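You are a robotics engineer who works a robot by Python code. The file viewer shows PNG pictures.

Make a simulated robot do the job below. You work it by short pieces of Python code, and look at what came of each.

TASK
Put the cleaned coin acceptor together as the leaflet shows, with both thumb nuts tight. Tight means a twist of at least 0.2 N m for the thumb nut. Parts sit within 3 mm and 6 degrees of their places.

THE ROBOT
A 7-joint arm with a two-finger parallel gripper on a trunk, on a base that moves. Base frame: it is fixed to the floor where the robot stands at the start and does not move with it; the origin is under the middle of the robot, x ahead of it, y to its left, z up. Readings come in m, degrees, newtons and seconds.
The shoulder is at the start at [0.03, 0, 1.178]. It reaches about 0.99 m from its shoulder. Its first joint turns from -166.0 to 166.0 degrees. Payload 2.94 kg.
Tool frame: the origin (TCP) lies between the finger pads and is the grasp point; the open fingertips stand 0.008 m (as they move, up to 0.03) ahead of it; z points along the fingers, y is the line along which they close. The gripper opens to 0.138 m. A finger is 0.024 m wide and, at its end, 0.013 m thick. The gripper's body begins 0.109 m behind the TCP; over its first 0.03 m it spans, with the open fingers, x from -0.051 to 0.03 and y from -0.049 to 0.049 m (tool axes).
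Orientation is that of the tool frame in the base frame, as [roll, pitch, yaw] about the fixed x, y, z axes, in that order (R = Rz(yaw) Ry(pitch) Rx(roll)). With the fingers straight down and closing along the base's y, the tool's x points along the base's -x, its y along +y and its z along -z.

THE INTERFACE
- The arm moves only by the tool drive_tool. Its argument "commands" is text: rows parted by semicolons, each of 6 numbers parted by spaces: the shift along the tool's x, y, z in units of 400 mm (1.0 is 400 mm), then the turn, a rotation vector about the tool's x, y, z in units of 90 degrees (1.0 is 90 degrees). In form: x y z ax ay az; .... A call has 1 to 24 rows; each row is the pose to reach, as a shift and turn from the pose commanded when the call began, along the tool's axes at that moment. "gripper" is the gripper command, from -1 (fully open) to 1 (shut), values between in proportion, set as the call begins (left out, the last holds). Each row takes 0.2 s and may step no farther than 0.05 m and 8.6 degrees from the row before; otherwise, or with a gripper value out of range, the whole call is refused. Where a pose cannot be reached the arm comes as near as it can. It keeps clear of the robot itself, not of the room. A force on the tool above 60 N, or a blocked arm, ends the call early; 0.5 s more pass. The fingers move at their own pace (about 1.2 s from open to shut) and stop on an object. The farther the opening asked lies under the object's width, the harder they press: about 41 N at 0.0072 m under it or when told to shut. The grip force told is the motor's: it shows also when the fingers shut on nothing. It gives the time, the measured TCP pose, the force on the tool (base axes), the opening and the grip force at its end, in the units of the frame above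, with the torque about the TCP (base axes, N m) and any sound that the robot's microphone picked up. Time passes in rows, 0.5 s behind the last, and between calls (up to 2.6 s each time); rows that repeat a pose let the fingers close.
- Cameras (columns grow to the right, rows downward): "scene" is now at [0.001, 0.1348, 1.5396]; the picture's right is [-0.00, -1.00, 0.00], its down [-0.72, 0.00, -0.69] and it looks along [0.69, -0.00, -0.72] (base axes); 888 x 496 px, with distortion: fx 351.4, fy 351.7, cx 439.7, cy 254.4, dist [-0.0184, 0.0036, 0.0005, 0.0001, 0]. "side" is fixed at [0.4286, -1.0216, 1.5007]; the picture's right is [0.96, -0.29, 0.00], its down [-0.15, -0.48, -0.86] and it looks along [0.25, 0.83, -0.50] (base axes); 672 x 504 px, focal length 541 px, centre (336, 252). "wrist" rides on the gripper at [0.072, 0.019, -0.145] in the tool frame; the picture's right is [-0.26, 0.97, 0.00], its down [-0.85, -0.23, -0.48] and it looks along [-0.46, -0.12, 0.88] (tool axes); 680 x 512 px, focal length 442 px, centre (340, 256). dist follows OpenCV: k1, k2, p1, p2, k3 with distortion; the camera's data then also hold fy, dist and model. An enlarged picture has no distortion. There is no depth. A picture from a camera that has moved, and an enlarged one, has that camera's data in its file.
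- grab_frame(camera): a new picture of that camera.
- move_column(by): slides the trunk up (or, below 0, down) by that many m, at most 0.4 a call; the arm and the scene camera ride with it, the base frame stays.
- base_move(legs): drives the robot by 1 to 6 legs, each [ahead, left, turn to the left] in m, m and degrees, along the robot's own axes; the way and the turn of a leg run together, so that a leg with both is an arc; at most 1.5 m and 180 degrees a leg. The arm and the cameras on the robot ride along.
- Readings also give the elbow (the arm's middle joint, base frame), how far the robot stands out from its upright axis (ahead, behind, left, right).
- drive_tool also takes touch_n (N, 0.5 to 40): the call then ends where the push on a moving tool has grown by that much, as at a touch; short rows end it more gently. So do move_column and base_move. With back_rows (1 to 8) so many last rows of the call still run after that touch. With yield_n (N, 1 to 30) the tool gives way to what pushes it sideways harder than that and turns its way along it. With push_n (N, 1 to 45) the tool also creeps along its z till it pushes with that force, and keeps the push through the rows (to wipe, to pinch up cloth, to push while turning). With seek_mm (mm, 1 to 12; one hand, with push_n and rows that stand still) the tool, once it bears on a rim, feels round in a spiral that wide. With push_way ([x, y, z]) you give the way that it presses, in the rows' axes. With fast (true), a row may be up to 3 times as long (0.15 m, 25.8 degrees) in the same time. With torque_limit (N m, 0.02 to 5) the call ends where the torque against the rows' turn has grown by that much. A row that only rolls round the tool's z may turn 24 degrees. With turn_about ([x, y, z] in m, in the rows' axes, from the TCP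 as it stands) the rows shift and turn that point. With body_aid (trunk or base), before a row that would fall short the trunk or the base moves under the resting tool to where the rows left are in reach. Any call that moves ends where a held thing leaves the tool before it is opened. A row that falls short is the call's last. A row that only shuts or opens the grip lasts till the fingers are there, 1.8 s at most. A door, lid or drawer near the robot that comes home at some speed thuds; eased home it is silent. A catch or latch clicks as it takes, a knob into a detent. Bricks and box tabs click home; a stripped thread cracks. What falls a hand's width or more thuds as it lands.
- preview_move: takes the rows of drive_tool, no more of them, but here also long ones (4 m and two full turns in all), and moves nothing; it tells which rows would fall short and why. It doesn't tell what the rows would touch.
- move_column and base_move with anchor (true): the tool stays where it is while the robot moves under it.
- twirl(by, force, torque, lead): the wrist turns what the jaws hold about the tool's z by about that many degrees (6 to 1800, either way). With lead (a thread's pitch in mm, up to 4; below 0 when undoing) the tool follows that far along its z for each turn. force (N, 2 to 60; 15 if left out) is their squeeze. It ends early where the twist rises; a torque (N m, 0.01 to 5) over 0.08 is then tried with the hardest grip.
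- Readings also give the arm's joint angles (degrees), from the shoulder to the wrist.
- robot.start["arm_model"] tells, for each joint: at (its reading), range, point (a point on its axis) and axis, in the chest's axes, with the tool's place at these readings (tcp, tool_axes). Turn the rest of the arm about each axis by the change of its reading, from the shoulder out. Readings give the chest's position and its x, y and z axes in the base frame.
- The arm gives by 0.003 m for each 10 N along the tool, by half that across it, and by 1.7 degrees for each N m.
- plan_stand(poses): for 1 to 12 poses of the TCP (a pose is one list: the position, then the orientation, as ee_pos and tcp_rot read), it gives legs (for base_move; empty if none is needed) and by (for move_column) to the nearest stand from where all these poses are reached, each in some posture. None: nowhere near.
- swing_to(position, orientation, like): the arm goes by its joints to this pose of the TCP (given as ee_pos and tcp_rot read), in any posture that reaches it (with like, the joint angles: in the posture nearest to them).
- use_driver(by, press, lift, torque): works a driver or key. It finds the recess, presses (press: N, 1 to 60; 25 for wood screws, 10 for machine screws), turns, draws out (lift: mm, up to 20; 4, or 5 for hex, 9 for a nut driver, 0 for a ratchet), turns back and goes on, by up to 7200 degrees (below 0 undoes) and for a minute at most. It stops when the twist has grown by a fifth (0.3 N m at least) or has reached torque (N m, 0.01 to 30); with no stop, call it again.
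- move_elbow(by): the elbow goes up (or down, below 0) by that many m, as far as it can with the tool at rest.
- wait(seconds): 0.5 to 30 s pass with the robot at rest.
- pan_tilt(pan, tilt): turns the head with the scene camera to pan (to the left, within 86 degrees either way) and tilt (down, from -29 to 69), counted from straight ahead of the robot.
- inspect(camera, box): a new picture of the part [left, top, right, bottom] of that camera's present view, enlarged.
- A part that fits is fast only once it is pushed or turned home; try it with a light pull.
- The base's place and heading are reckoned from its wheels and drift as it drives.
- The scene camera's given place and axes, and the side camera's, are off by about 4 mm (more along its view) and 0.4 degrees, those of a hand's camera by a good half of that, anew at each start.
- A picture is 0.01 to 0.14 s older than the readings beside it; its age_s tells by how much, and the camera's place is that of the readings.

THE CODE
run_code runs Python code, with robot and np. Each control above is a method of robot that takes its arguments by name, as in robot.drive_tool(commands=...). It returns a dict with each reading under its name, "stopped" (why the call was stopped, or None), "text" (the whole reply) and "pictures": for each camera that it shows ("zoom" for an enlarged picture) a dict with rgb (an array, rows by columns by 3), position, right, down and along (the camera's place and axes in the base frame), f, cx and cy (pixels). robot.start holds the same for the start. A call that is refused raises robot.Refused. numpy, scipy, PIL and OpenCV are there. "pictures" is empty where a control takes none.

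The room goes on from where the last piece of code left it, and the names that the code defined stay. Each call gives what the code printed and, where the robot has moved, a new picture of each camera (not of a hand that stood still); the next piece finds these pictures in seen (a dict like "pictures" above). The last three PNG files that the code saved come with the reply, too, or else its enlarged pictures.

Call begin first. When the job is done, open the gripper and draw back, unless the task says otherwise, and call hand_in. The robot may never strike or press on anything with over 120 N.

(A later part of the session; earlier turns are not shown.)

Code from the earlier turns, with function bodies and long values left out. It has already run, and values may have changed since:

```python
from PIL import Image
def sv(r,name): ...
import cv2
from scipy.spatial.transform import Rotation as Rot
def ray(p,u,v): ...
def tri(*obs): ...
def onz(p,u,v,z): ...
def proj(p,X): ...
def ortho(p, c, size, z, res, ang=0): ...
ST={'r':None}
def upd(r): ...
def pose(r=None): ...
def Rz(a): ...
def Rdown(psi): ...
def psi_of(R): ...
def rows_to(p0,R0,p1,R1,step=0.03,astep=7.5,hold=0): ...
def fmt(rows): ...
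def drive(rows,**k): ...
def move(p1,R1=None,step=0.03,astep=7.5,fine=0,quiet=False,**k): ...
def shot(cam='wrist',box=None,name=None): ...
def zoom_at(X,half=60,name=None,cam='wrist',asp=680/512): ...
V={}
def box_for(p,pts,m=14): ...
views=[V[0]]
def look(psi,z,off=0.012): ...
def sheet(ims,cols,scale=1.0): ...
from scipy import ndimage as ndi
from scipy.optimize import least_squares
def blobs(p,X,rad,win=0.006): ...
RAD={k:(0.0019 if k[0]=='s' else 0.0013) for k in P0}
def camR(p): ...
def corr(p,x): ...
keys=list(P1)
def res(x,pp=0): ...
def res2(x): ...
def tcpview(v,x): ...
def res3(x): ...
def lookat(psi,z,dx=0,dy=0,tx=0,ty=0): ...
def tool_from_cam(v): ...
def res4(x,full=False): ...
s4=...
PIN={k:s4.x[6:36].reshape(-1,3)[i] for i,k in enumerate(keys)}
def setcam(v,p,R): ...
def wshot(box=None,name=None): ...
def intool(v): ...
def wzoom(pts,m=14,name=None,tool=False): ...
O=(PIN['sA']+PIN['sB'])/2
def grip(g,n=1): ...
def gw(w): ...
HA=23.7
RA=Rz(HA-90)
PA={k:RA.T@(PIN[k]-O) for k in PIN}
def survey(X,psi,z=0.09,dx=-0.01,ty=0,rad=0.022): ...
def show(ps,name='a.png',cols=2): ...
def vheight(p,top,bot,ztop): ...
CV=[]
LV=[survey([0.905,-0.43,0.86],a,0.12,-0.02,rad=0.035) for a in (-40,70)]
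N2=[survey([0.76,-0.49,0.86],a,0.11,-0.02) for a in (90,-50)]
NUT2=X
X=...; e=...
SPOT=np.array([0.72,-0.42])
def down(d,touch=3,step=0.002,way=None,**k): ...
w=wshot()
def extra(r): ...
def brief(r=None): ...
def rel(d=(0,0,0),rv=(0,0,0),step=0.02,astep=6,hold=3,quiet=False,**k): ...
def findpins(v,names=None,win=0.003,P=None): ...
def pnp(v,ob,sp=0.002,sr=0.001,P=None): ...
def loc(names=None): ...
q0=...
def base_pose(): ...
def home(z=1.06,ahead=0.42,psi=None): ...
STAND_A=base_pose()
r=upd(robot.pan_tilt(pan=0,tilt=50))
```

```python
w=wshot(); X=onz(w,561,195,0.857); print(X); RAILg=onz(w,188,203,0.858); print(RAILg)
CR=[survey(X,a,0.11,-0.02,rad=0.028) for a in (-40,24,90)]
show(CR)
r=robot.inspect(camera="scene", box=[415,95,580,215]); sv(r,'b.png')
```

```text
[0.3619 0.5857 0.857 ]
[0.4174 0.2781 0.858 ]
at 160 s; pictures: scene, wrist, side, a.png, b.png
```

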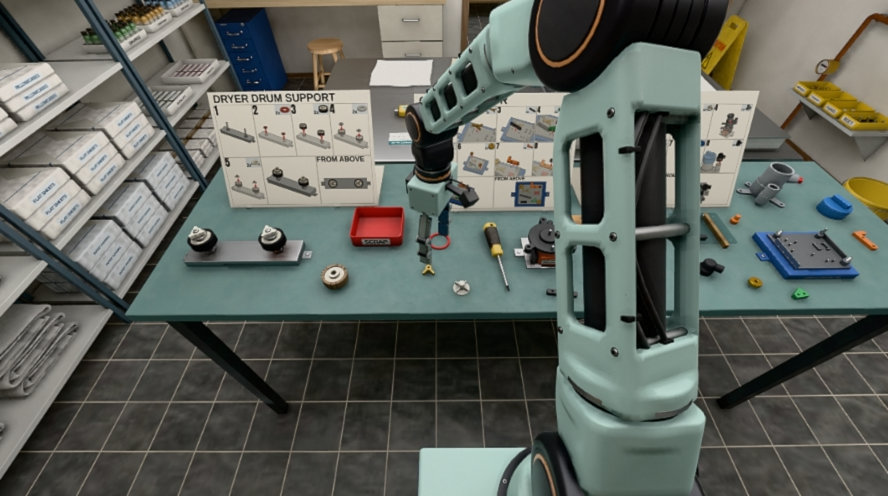

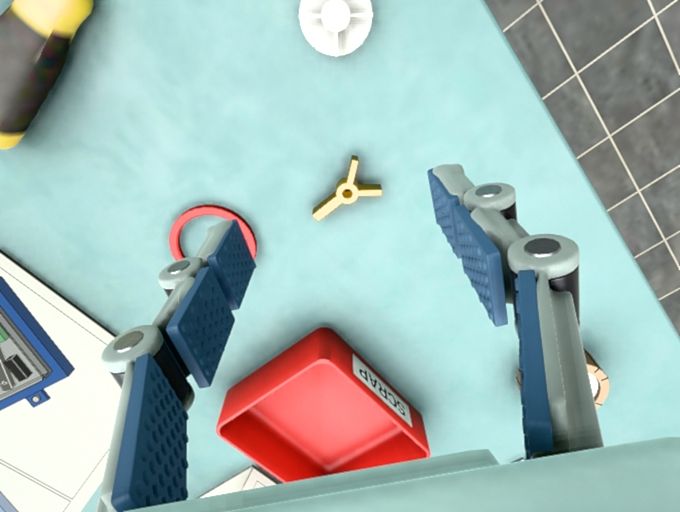

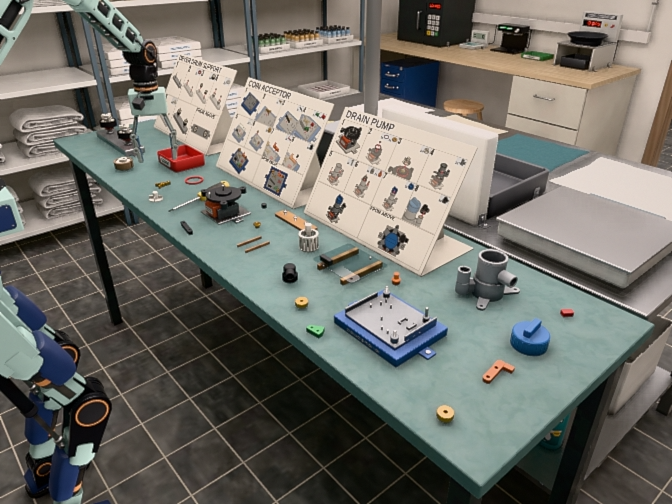

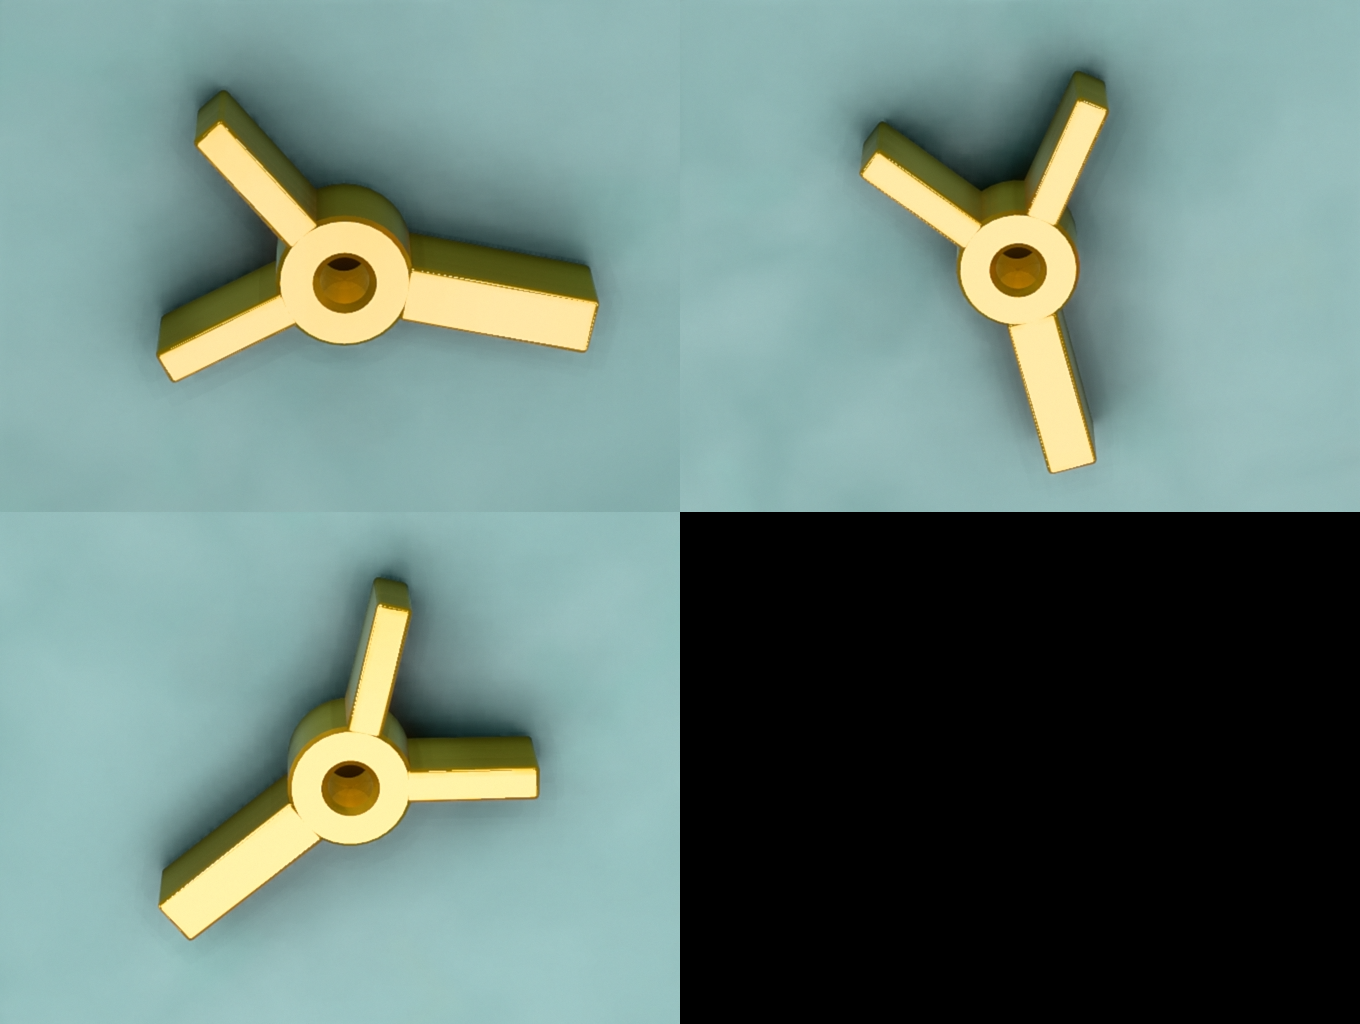

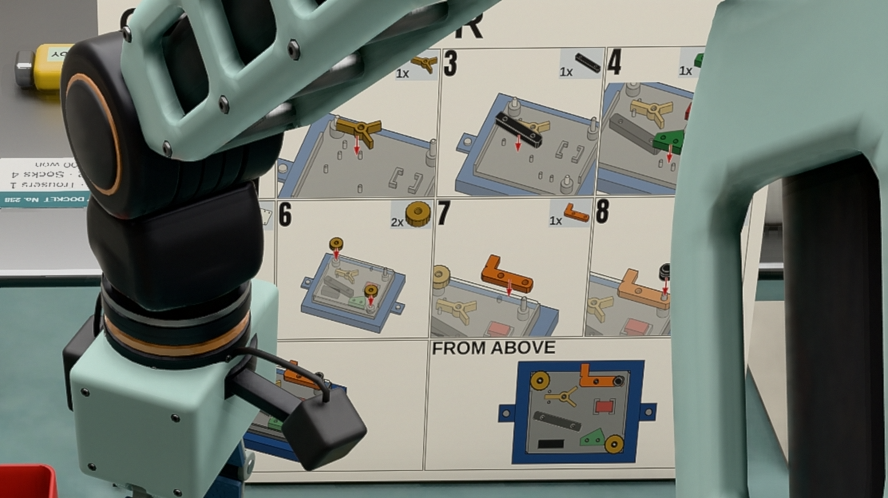

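```python
Xh,e=tri((CR[0],345,283),(CR[1],1018-680,270),(CR[2],350.5,788-512)); print(Xh,e)
zt=Xh[2]
pts={'L1':(599,303),'L2':(586,352),'a1':(196,144),'a2':(220,122),'b1':(157,356),'b2':(174,382),'hubl':(279,283),'hubr':(412,283),'hl':(313,283),'hr':(377,283)}
W={k:onz(CR[0],*v,zt) for k,v in pts.items()}; H0=onz(CR[0],345,283,zt)
ax=(W['L1']+W['L2'])/2-H0; aL=np.degrees(np.arctan2(ax[1],ax[0])); print('long arm heading',aL)
for k in W: print(k,(Rz(-aL)@(W[k]-H0))[:2]*1000)
print('h',vheight(CR[0],(220,122),(222,90),zt),vheight(CR[0],(599,303),(590,266),zt))
print([onz(v,*uv,zt) for v,uv in zip(CR,[(345,283),(338,270),(350.5,276)])])
r=robot.inspect(camera="scene", box=[495,175,565,215]); sv(r,'b.png')
```

```text
[0.3609 0.5852 0.8614] [0.000515644518471457, 0.0005366063658817288, 0.0003318582092924235]
long arm heading 23.89761851424261
L1 [25.6752  2.7127]
L2 [25.6335 -2.7127]
a1 [-17.1668  11.4481]
a2 [-15.2275  14.078 ]
b1 [-17.3754 -11.3613]
b2 [-15.2013 -13.8687]
hubl [-6.5408 -1.247 ]
hubr [6.6392 1.2657]
hl [-3.1712 -0.6046]
hr [3.1711 0.6045]
h 0.010718242490527219 0.010676187340436294
[array([0.3614, 0.5853, 0.8614]), array([0.3606, 0.5848, 0.8614]), array([0.3608, 0.5855, 0.8614])]
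at 160 s; pictures: b.png
```

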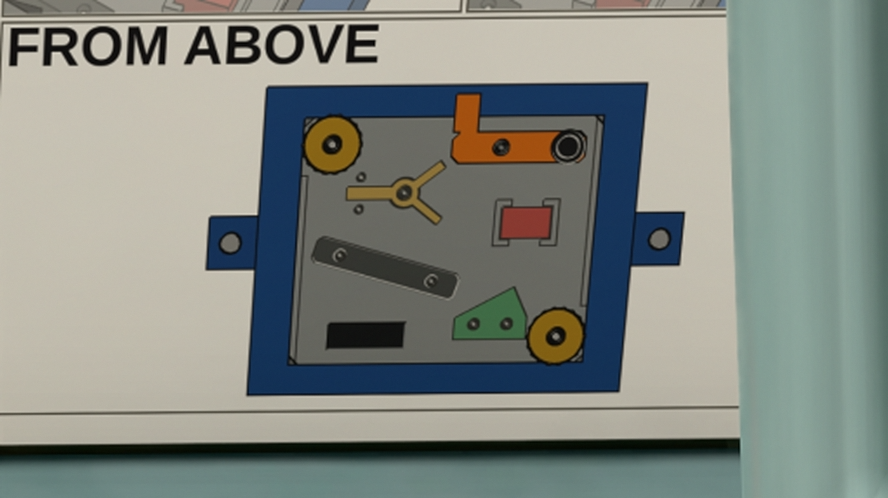

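```python
ZT=0.8505; TIP=0.0275
def uvec(a): return np.array([np.cos(np.radians(a)),np.sin(np.radians(a)),0])
gp=Xh+0.0195*uvec(aL); 
move([gp[0],gp[1],0.95],aL); grip(gw(0.02),2)
move([gp[0],gp[1],0.895],aL,step=0.015); rel()
w=wzoom([[0.03,0,0.035],[-0.015,0,0.027],[0,0.025,0.03],[0,-0.025,0.03]],5,'a.png',tool=True)
print(w['tcp'],w['f'])
```

```text
t162 p [0.3798 0.5929 0.9499] psi 24.0 z [-0.0007  0.0016] F [0.0, 0.2, 0.0] T [0.0, 0.02, -0.01] w 0.0805 gf 0.1 
t164 p [0.3773 0.5942 0.8944] psi 24.0 z [-0.0007  0.0016] F [-0.9, -0.1, -0.1] T [-0.02, 0.02, -0.01] w 0.0194 gf 0.1 
t165 p [0.3771 0.5942 0.8942] psi 24.0 z [-0.0007  0.0016] F [-0.05, -0.02, 0.03] T [-0.01, 0.02, -0.01] w 0.02 gf 0.0 
[0.3767 0.5941 0.8951] 2004.2
at 165 s; pictures: scene, wrist, side, a.png
```

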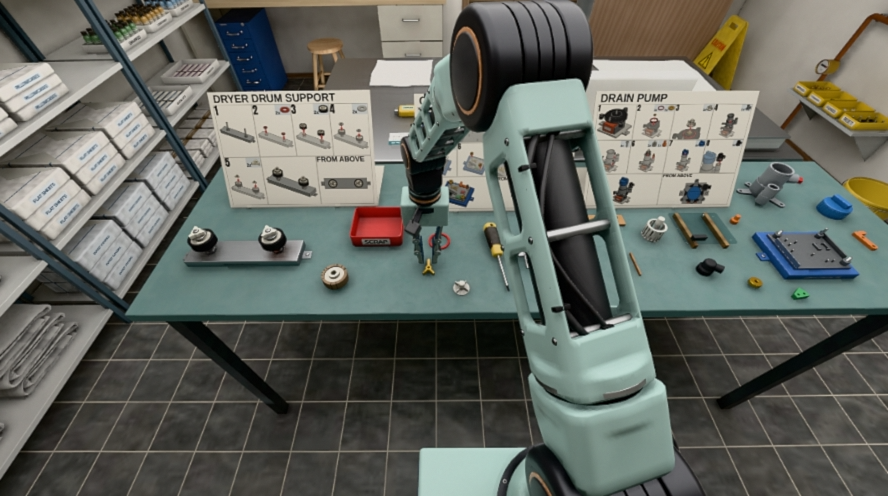

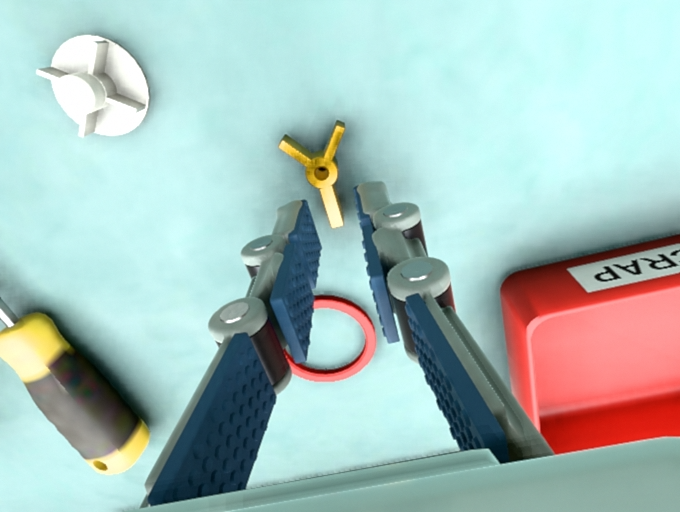

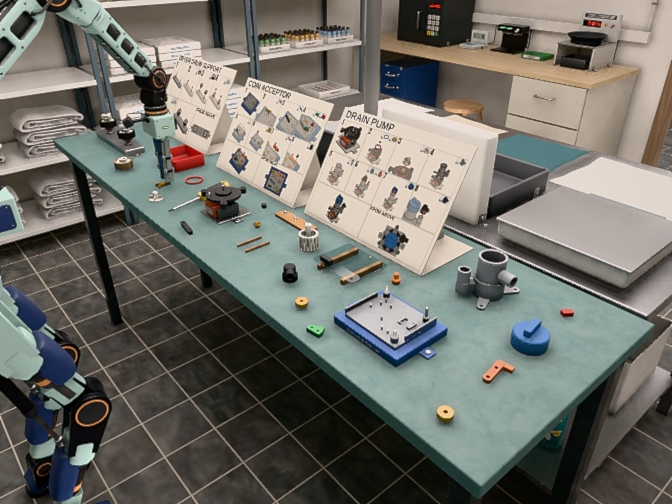

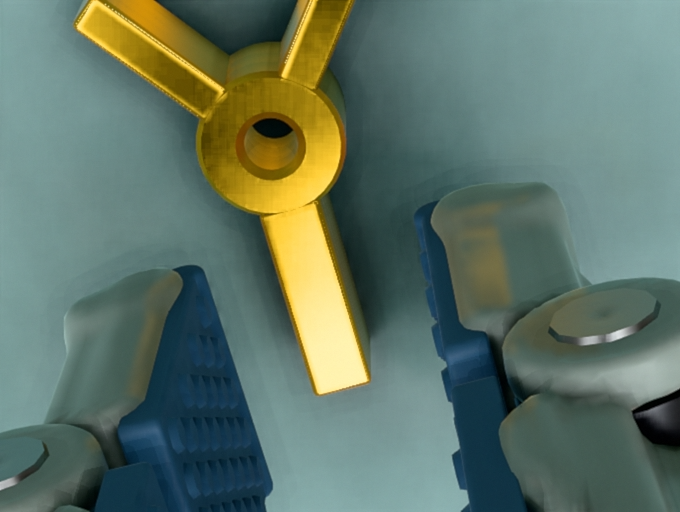

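```python
def onplane(p,u,v,ax,val):
    o,d=ray(p,u,v); return o+d*(val-o[ax])/d[ax]
t=intool(w)
print('pad corners',onplane(t,202,267,1,-0.01),onplane(t,272,488,1,-0.01),onplane(t,202,267,2,TIP),onplane(t,414,212,2,TIP))
hc=onz(w,270.5,145.5,zt); le=onz(w,343,388,zt); print(hc,le,np.linalg.norm(le-hc),np.degrees(np.arctan2(*(le-hc)[[1,0]])))
print('in tool',w['R'].T@(hc-w['tcp']),w['R'].T@(le-w['tcp']))
```

```text
pad corners [ 0.011  -0.01    0.0286] [-0.0122 -0.01    0.0273] [ 0.0113 -0.0098  0.0275] [0.0114 0.0103 0.0275]
[0.3599 0.5853 0.8614] [0.3832 0.5957 0.8614] 0.025483994893103903 23.90115312873846
in tool [ 0.0189 -0.0013  0.0337] [-0.0066 -0.0013  0.0337]
at 165 s; pictures: none, as the robot has not moved
```

```python
def trel(d=(0,0,0),rv=(0,0,0),**k):
    p,R=pose(); return rel(R@np.array(d,float),R@np.array(rv,float),**k)
trel([-0.0008,-0.0013,0.005])
trel([0,0,0.0062],step=0.002,touch_n=4)
r=grip(1,3); brief(r)
w=wzoom([[0.04,0,0.022],[-0.015,0,0.022],[0,0.02,0.03],[0,-0.02,0.03]],5,'a.png',tool=True); WC0=w
rel([0,0,0.02],step=0.004)
w=wzoom([[0.04,0,0.022],[-0.015,0,0.022],[0,0.02,0.03],[0,-0.02,0.03]],5,'b.png',tool=True)
q=zoom_at(pose()[0]-[0,0,0.025],42,'c.png','scene')
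```

```text
t166 p [0.3786 0.5941 0.8906] psi 24.0 z [-0.0007  0.0016] F [-0.06, 0.12, 0.2] T [-0.04, -0.03, 0.0] w 0.02 gf 0.3 
t168 p [0.3794 0.5939 0.8853] psi 24.0 z [-0.0007  0.0016] F [-0.15, 0.14, 0.22] T [-0.01, -0.02, 0.01] w 0.0195 gf 0.0 
t169 p [0.3794 0.5939 0.8852] psi 24.0 z [-0.0007  0.0016] F [-0.13, 0.1, -0.16] T [0.05, -0.01, -0.01] w 0.006 gf 40.5 
t171 p [0.3792 0.5926 0.9048] psi 24.0 z [-0.0007  0.0016] F [0.05, 0.18, -0.44] T [-0.01, 0.0, -0.05] w 0.006 gf 39.8
at 171 s; pictures: scene, wrist, side, a.png, b.png, c.png
```

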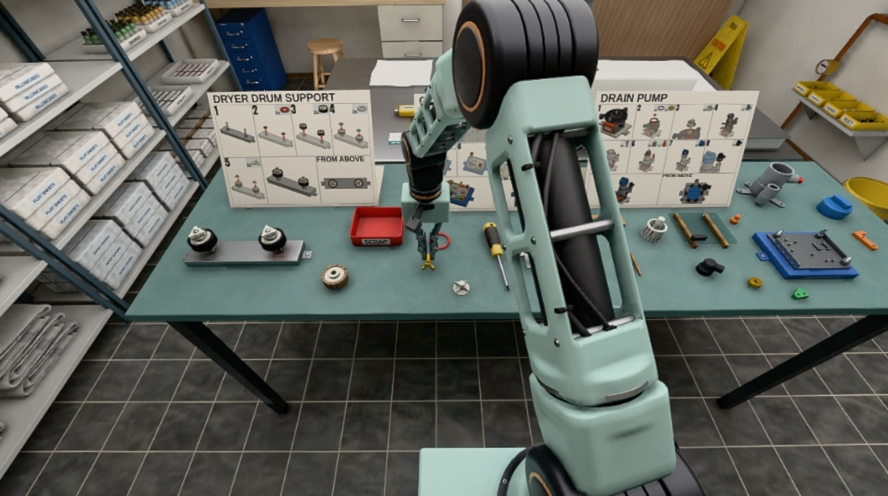

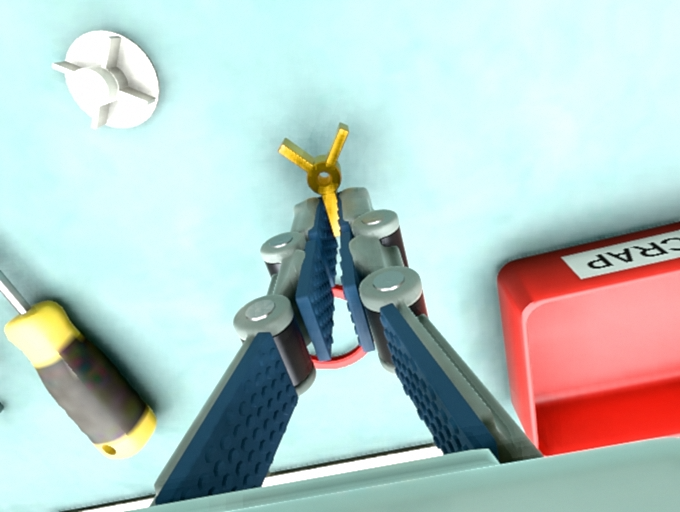

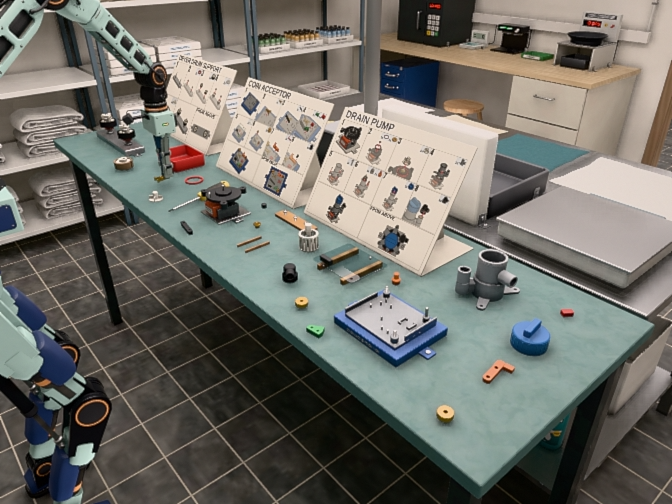

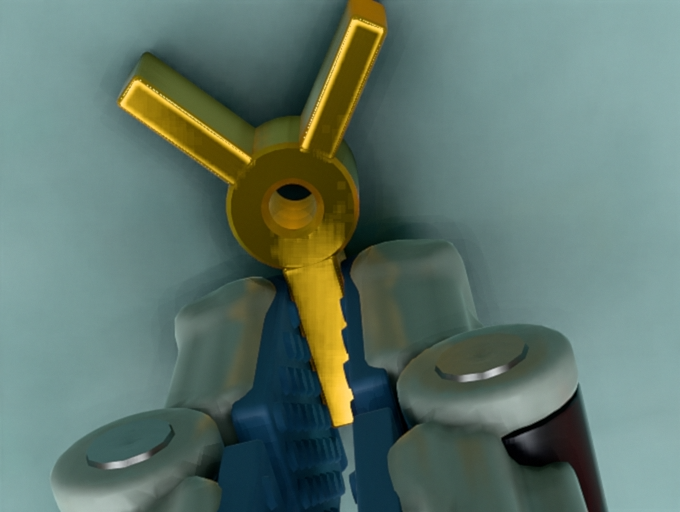

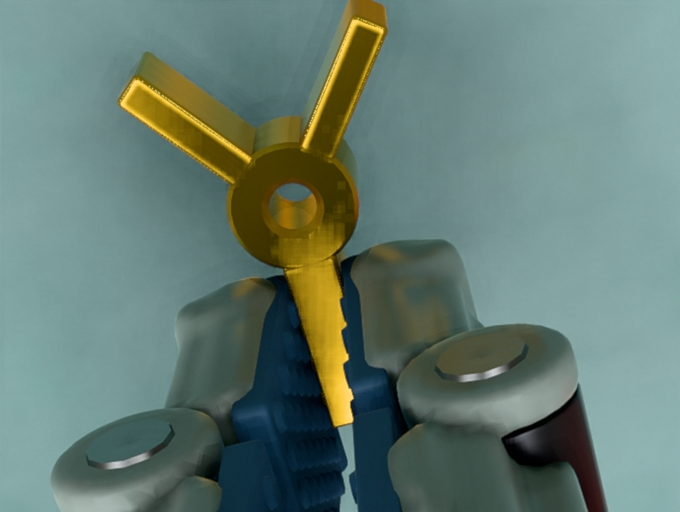

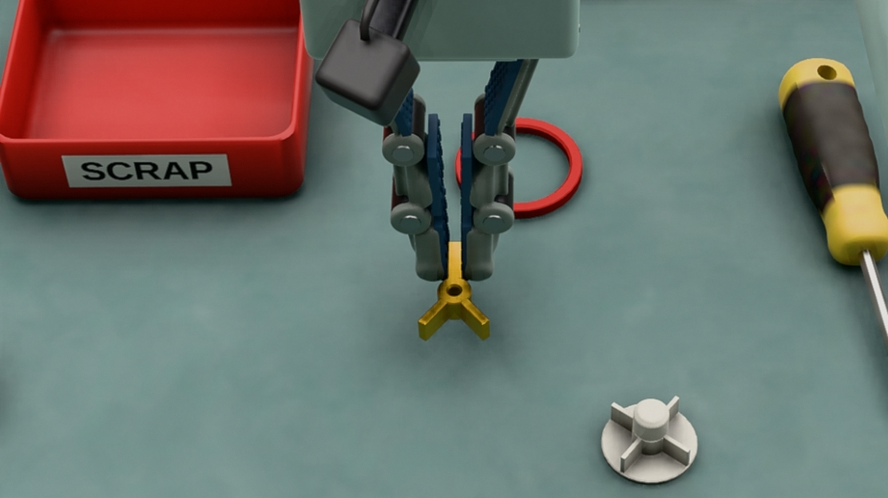

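```python
print(WC0['tcp'])
t=intool(w)
for z in (0.022,0.023,0.024):
    h=onplane(t,293.5,205.5,2,z); a2=onplane(t,134,78,2,z); a1=onplane(t,118,104,2,z); b1=onplane(t,358,18,2,z); b2=onplane(t,386,27,2,z); le=onplane(t,342,426,2,z)
    print(z,h*1000,np.linalg.norm((a1+a2)/2-(b1+b2)/2)*1000,np.linalg.norm(le-h)*1000)
print(np.linalg.norm((W['a1']+W['a2'])/2-(W['b1']+W['b2'])/2)*1000)
STAND_B=base_pose()
def base_to(stand):
    b,h=base_pose(); d=Rz(-h)[:2,:2]@(stand[0]-b)
    r=upd(robot.base_move(legs=[[float(d[0]),float(d[1]),0]])); extra(r); print(r['robot x, y, heading'],r['stopped']); return r
home()
base_to(STAND_A); brief()
r=upd(robot.pan_tilt(pan=-10,tilt=50))
move([0.72,-0.29,1.0],HA+30)
```

```text
[0.3795 0.5938 0.8849]
0.022 [20.1589  0.5835 22.    ] 25.55347805908598 25.90525132171709
0.023 [19.8439  0.4635 23.    ] 25.706005768556217 26.05987875201114
0.024 [19.529   0.3435 24.    ] 25.858533478026448 26.21450618230521
25.378196590982594
t174 p [0.3323 0.3892 1.0606] psi 24.0 z [-0.0007  0.0016] F [0.6, -0.7, 0.1] T [-0.04, 0.04, 0.0] w 0.006 gf 40.3 
[0.2325, -0.4358, 24.7] None
t181 p [ 0.6111 -0.2673  1.0608] psi 24.5 z [-0.003   0.0025] F [0.0, -0.3, -0.4] T [-0.02, 0.0, 0.02] w 0.006 gf 40.2 
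t184 p [ 0.7193 -0.291   1.0002] psi 53.9 z [ 0.0042 -0.0031] F [0.3, -0.5, 0.2] T [-0.02, -0.02, -0.01] w 0.006 gf 40.3
at 184 s; pictures: scene, wrist, side
```

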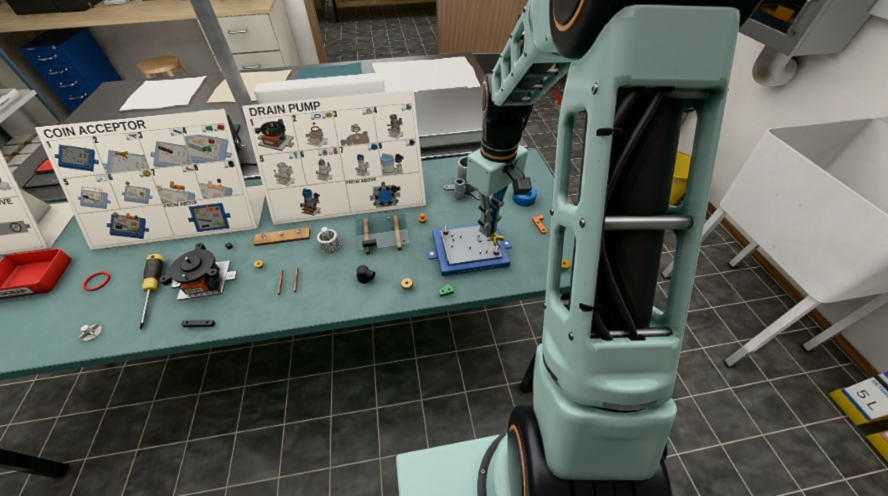

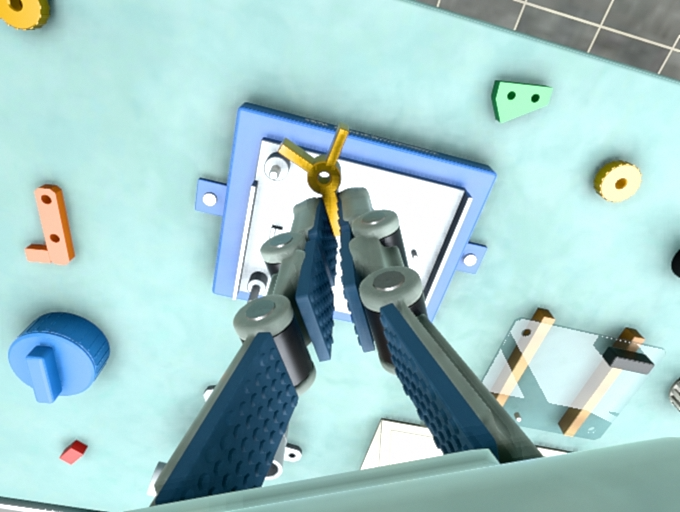

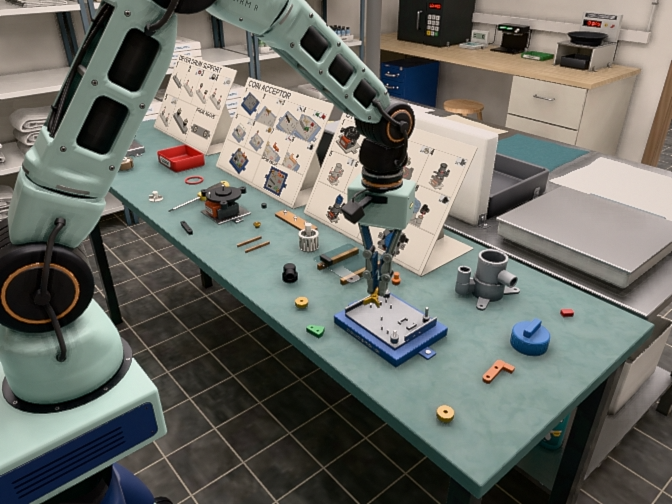

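```python
def A2W(v): return O+RA@np.array(v,float)
def setframe(o,ha):
    global O,HA,RA,PIN
    O=np.array(o,float); HA=ha; RA=Rz(HA-90); PIN={k:O+RA@PA[k] for k in PA}
def coarse(v,names=None,rng=0.02):
    names=names or list(PA); g=v['rgb'].astype(float).mean(2); s=v['f']/((PIN['r1']-v['position'])@v['along']); rp=0.0014*s
    resp=np.clip(ndi.gaussian_filter(g,rp*0.6)-ndi.gaussian_filter(g,rp*1.2),-10,25); resp=ndi.maximum_filter(resp,3)
    best=(-1e9,)
    dd=np.arange(-rng,rng,0.0005); DX,DY=np.meshgrid(dd,dd)
    for da in np.arange(-2.5,2.6,0.5):
        sc_=0
        for k in names:
            X=O+Rz(HA+da-90)@PA[k]-v['position']; Xs=np.stack([X[0]+DX,X[1]+DY,X[2]+0*DX],-1); z=Xs@v['along']
            sc_=sc_+ndi.map_coordinates(resp,[v['cy']+v['f']*(Xs@v['down'])/z,v['cx']+v['f']*(Xs@v['right'])/z],order=1)
        j=np.unravel_index(sc_.argmax(),sc_.shape)
        if sc_[j]>best[0]: best=(sc_[j],DX[j],DY[j],da)
    print('coarse',np.array(best)); setframe(O+[best[1],best[2],0],HA+best[3])
def mark(v,pts,name=None,col=(255,0,0)):
    im=v['rgb'].copy()
    for X in pts:
        u=proj(v,X)
        if np.abs(u).max()<5000: cv2.drawMarker(im,(int(round(u[0])),int(round(u[1]))),col,cv2.MARKER_CROSS,9,1)
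    if name: Image.fromarray(im).save(name)
    return im
def refit(v,names=None):
    ob=findpins(v,names,0.002); q=pnp(v,ob)
    # move the frame so that the reading agrees with the picture
    da=np.degrees(q['dx'][5]); o=v['tcp']+Rz(-da)@(O-q['tcp']); o[2]=0
    print('n',list(ob),'rms %.3f'%q['rms'],'dx',q['dx'][:3]*1000,'da %.2f'%da); setframe(o,HA-da); return q
p=A2W([-0.075,0.0,0.975]); move(p,HA+90); rel()
v=wzoom(list(PIN.values()),30); coarse(v); refit(v); mark(v,PIN.values(),'a.png'); print(O,HA)
```

```text
t186 p [ 0.7332 -0.1888  0.9741] psi 113.5 z [-0.0044  0.0057] F [0.0, 1.1, -0.1] T [-0.04, 0.01, 0.01] w 0.006 gf 39.3 
t187 p [ 0.7332 -0.189   0.9743] psi 113.5 z [-0.0044  0.0057] F [0.15, -0.19, -0.39] T [0.03, -0.01, 0.01] w 0.006 gf 40.4 
coarse [140.1555   0.002    0.0095   0.    ]
n ['r1', 'r2', 'c1', 'c2', 'cp'] rms 0.082 dx [0.2578 0.3814 0.1019] da -0.18
[ 0.7637 -0.249   0.    ] 23.880444937933714
at 187 s; pictures: scene, wrist, side, a.png
```

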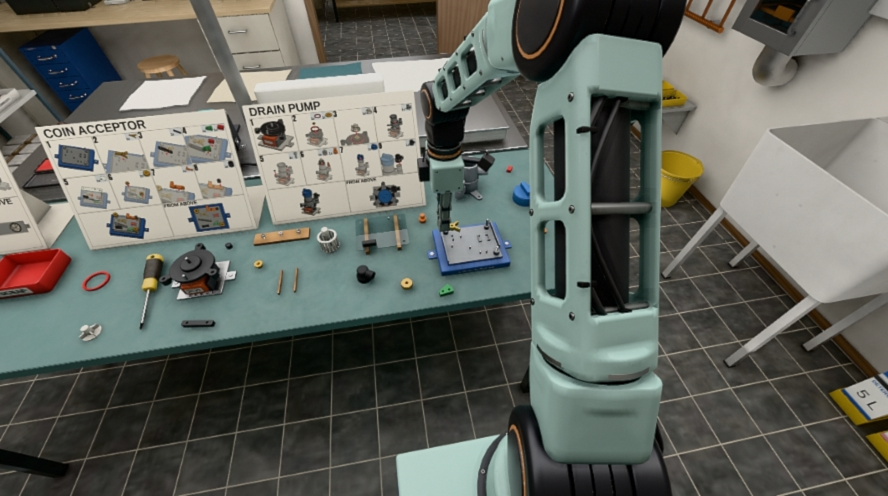

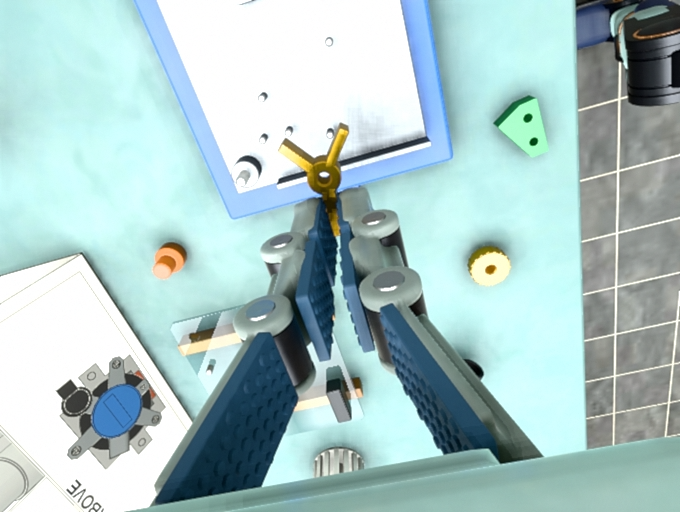

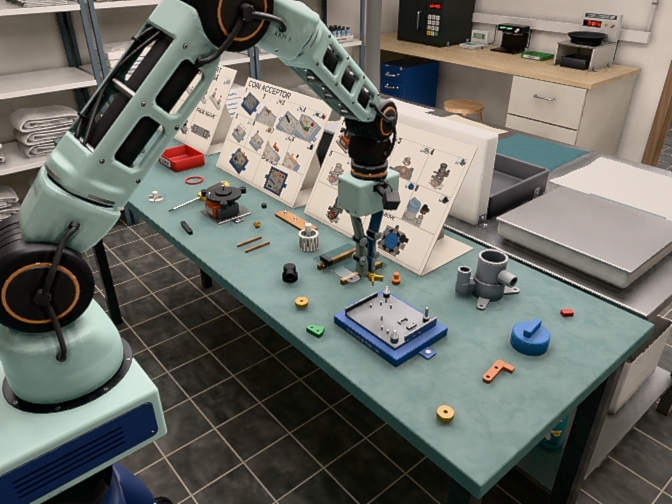

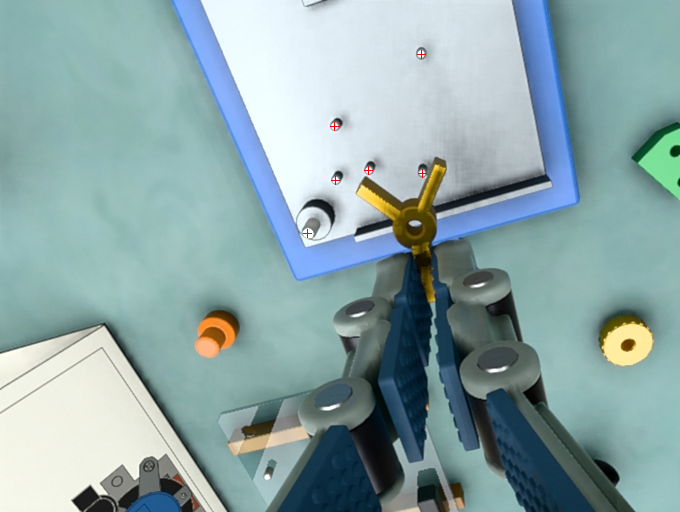

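```python
PIN0={k:s4.x[6:36].reshape(-1,3)[i] for i,k in enumerate(keys)}; O0=(PIN0['sA']+PIN0['sB'])/2; O0[2]=0; RA0=Rz(23.7-90)
def oldview(v):
    v=dict(v); p,R=tool_from_cam(v); v['cx']-=.5; v['cy']-=.5; v=setcam(v,p,R)
    return pnp(v,findpins(v,P=PIN0),P=PIN0)
v1=oldview(V[1]); v2=oldview(V[2]); v0=oldview(V[0]); v7=oldview(views[7]); print(v1['rms'],v2['rms'],v7['rms'])
Image.fromarray(v7['rgb']).save('b.png')
def circ(c,r,z,n=48): a=np.linspace(0,2*np.pi,n); return np.c_[c[0]+r*np.cos(a),c[1]+r*np.sin(a),np.full(n,z)]
def draw(v,curves,im=None,col=(255,0,0),sc=1):
    im=cv2.resize(v['rgb'],None,fx=sc,fy=sc,interpolation=cv2.INTER_CUBIC) if im is None else im
    for c in curves:
        uv=np.array([(proj(v,X)+0.5)*sc-0.5 for X in c]); cv2.polylines(im,[np.round(uv*16).astype(np.int32)],False,col,1,cv2.LINE_AA,4)
    return im
zp=0.8785
cs=[circ(PIN0[k],0.002,zp) for k in ('r1','r2','c1','c2','cp')]+[circ(PIN0['sB'],0.008,zp),circ(PIN0['sB'],0.008,zp+0.012),circ(PIN0['sB'],0.003,zp+0.012)]
Image.fromarray(draw(v2,cs,sc=2)).save('a.png')
```

```text
0.012474331111014685 0.008349422434898428 0.025148035626471305
at 187 s; pictures: b.png, a.png
```

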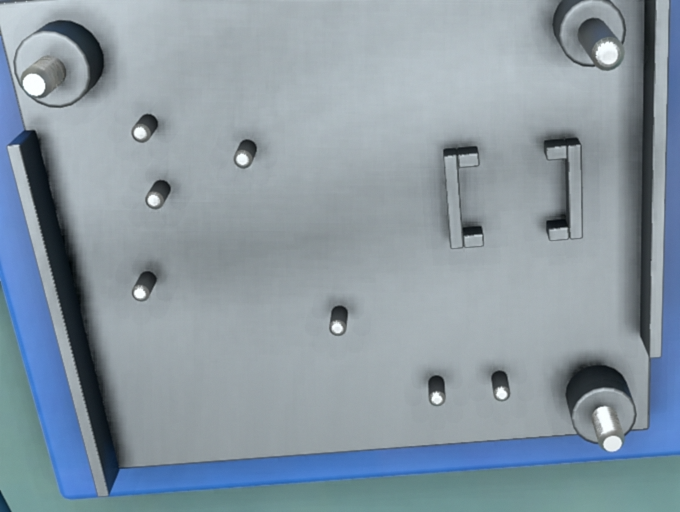

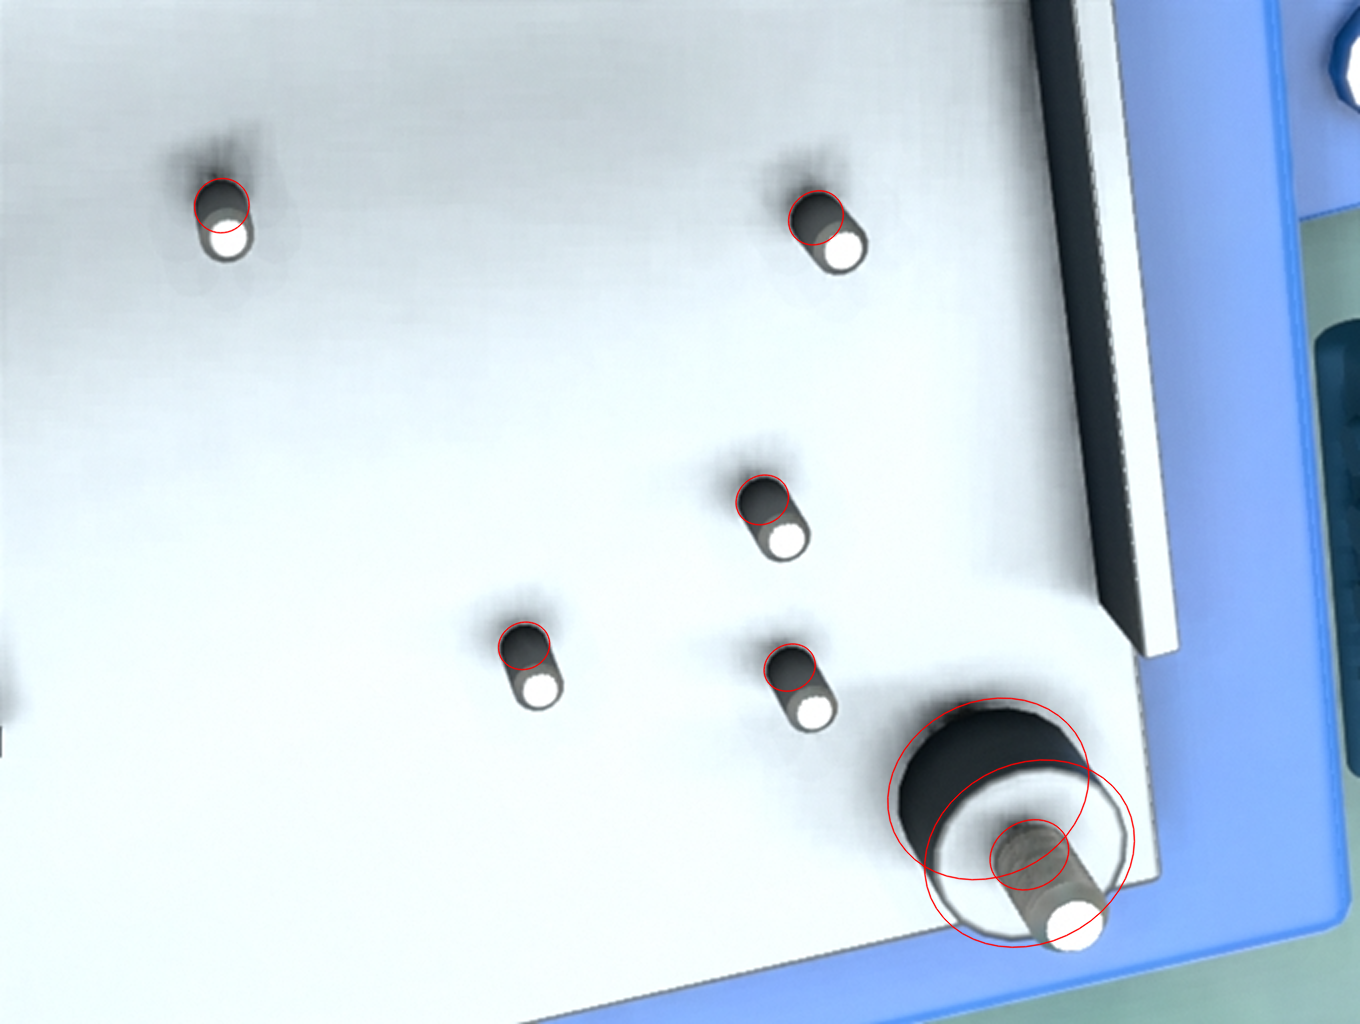

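```python
ZP=0.879
for n,a,b in [('p1',(347,262),(581,238)),('p2',(374,342),(581,141)),('p3',(491,315),(444,150)),('p4',(468,232),(451,248))]:
    X,e=tri((v1,*a),(v7,*b)); print(n,RA0.T@(X-O0)*1000,np.round(e,4))
hold=np.array([0.0199,0.0005,0.0335])
Rg=Rdown(HA+90); pg=PIN['cp']-Rg@hold
move(pg+[0,0,0.025],Rg); rel()
def locate(names,m=15,name=None,extra_pts=()):
    v=wzoom([PIN[k] for k in names]+list(extra_pts),m); ob=findpins(v,names,0.002); q=pnp(v,ob); q['ob']=ob
    print('pins',list(ob),'rms %.3f'%q['rms'],'dx',q['dx'][:3]*1000,np.degrees(q['dx'][3:]))
    if name: mark(q,[PIN[k] for k in names],name)
    return q
q=locate(['r1','r2','cp','sB','g2'],name='a.png')
print((q['tcp']+q['R']@hold-PIN['cp'])*1000, psi_of(q['R'])-HA)
```

```text
p1 [ 49.9121  -2.5244 884.5301] [0. 0.]
p2 [ 50.3073  18.6022 883.7913] [0.0001 0.0001]
p3 [ 21.7314  19.0617 883.5105] [0. 0.]
p4 [ 21.5358  -2.3993 884.4743] [0.0002 0.0002]
t188 p [ 0.7676 -0.2023  0.9474] psi 114.0 z [-0.0002 -0.0039] F [0.4, 0.2, -0.1] T [0.0, 0.0, 0.0] w 0.006 gf 40.7 
t189 p [ 0.7679 -0.2026  0.9471] psi 114.0 z [-0.0018 -0.0046] F [0.1, 0.14, -0.42] T [0.01, -0.04, 0.0] w 0.006 gf 39.9 
pins ['r1', 'r2', 'g2'] rms 0.074 dx [ 0.0376 -0.5179 -0.2731] [-0.0163  0.0019 -0.108 ]
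[-0.4777  0.4373 26.0783] 89.91641945839724
at 189 s; pictures: scene, wrist, side, a.png
```

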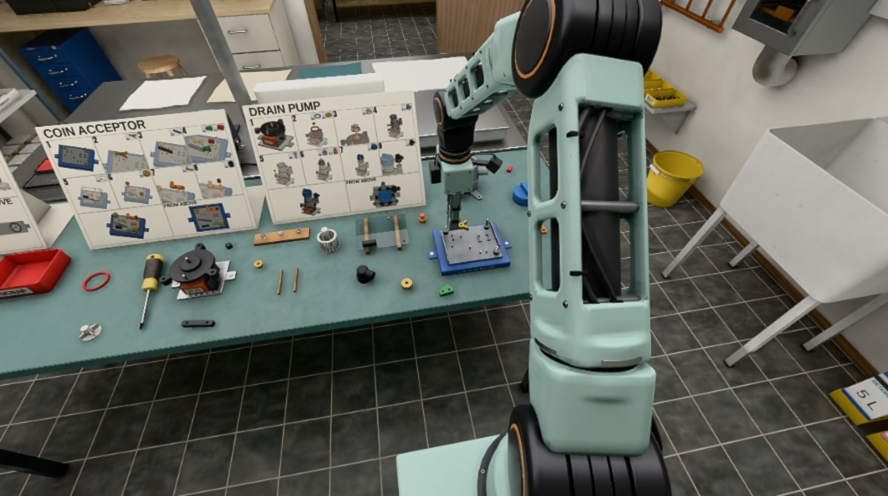

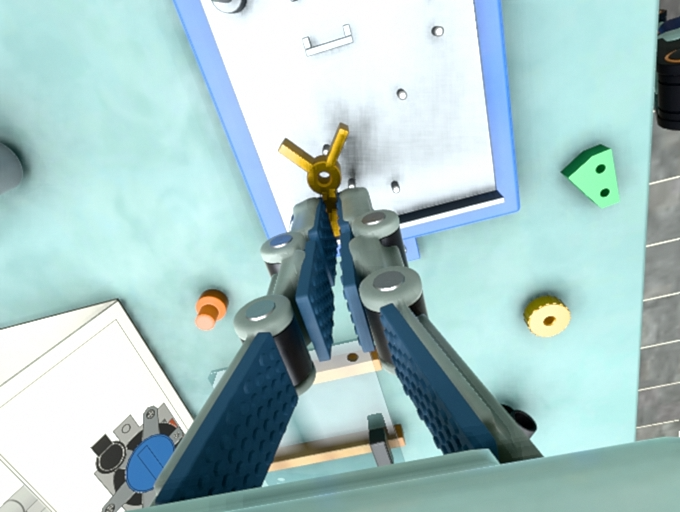

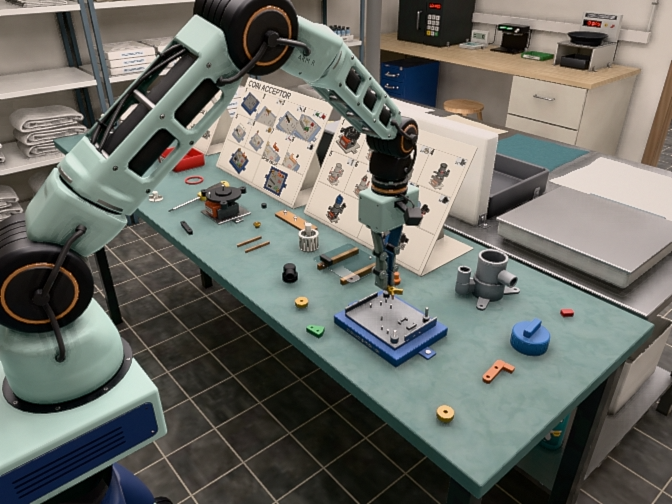

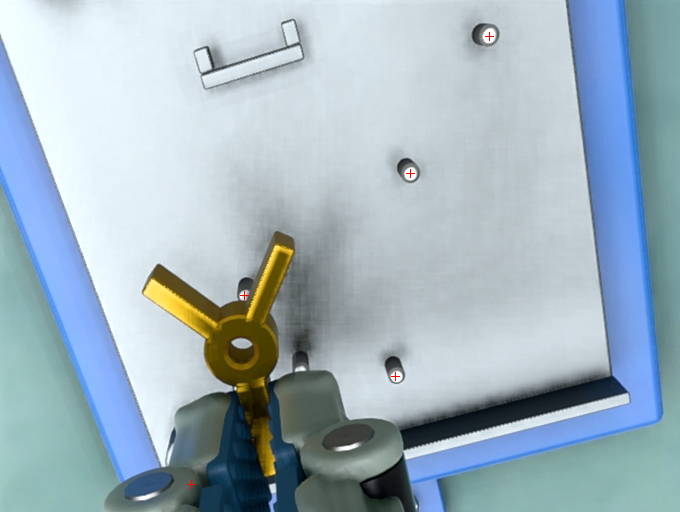

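```python
err=q['tcp']+q['R']@hold-PIN['cp']
rel(-err+[0,0,0.003],step=0.006)
q=locate(['r1','r2','g2','g1','sL'],name='a.png',extra_pts=[PIN['cp']])
err=q['tcp']+q['R']@hold-PIN['cp']; print(err*1000, psi_of(q['R'])-HA)
s=shot('side',[335,270,447,354],'b.png')
s=zoom_at(PIN['cp'],42,'c.png','scene')
```

```text
t190 p [ 0.7677 -0.2033  0.9243] psi 114.0 z [-0.0018 -0.0046] F [-0.01, 0.53, -0.17] T [0.02, 0.0, -0.02] w 0.006 gf 39.6 
pins ['r1', 'r2', 'g2'] rms 0.081 dx [ 0.3592 -0.2377  0.4776] [-0.0184  0.0023 -0.1082]
[-0.0334 -0.0308  3.1471] 89.92962145848344
at 190 s; pictures: scene, wrist, side, a.png, b.png, c.png
```

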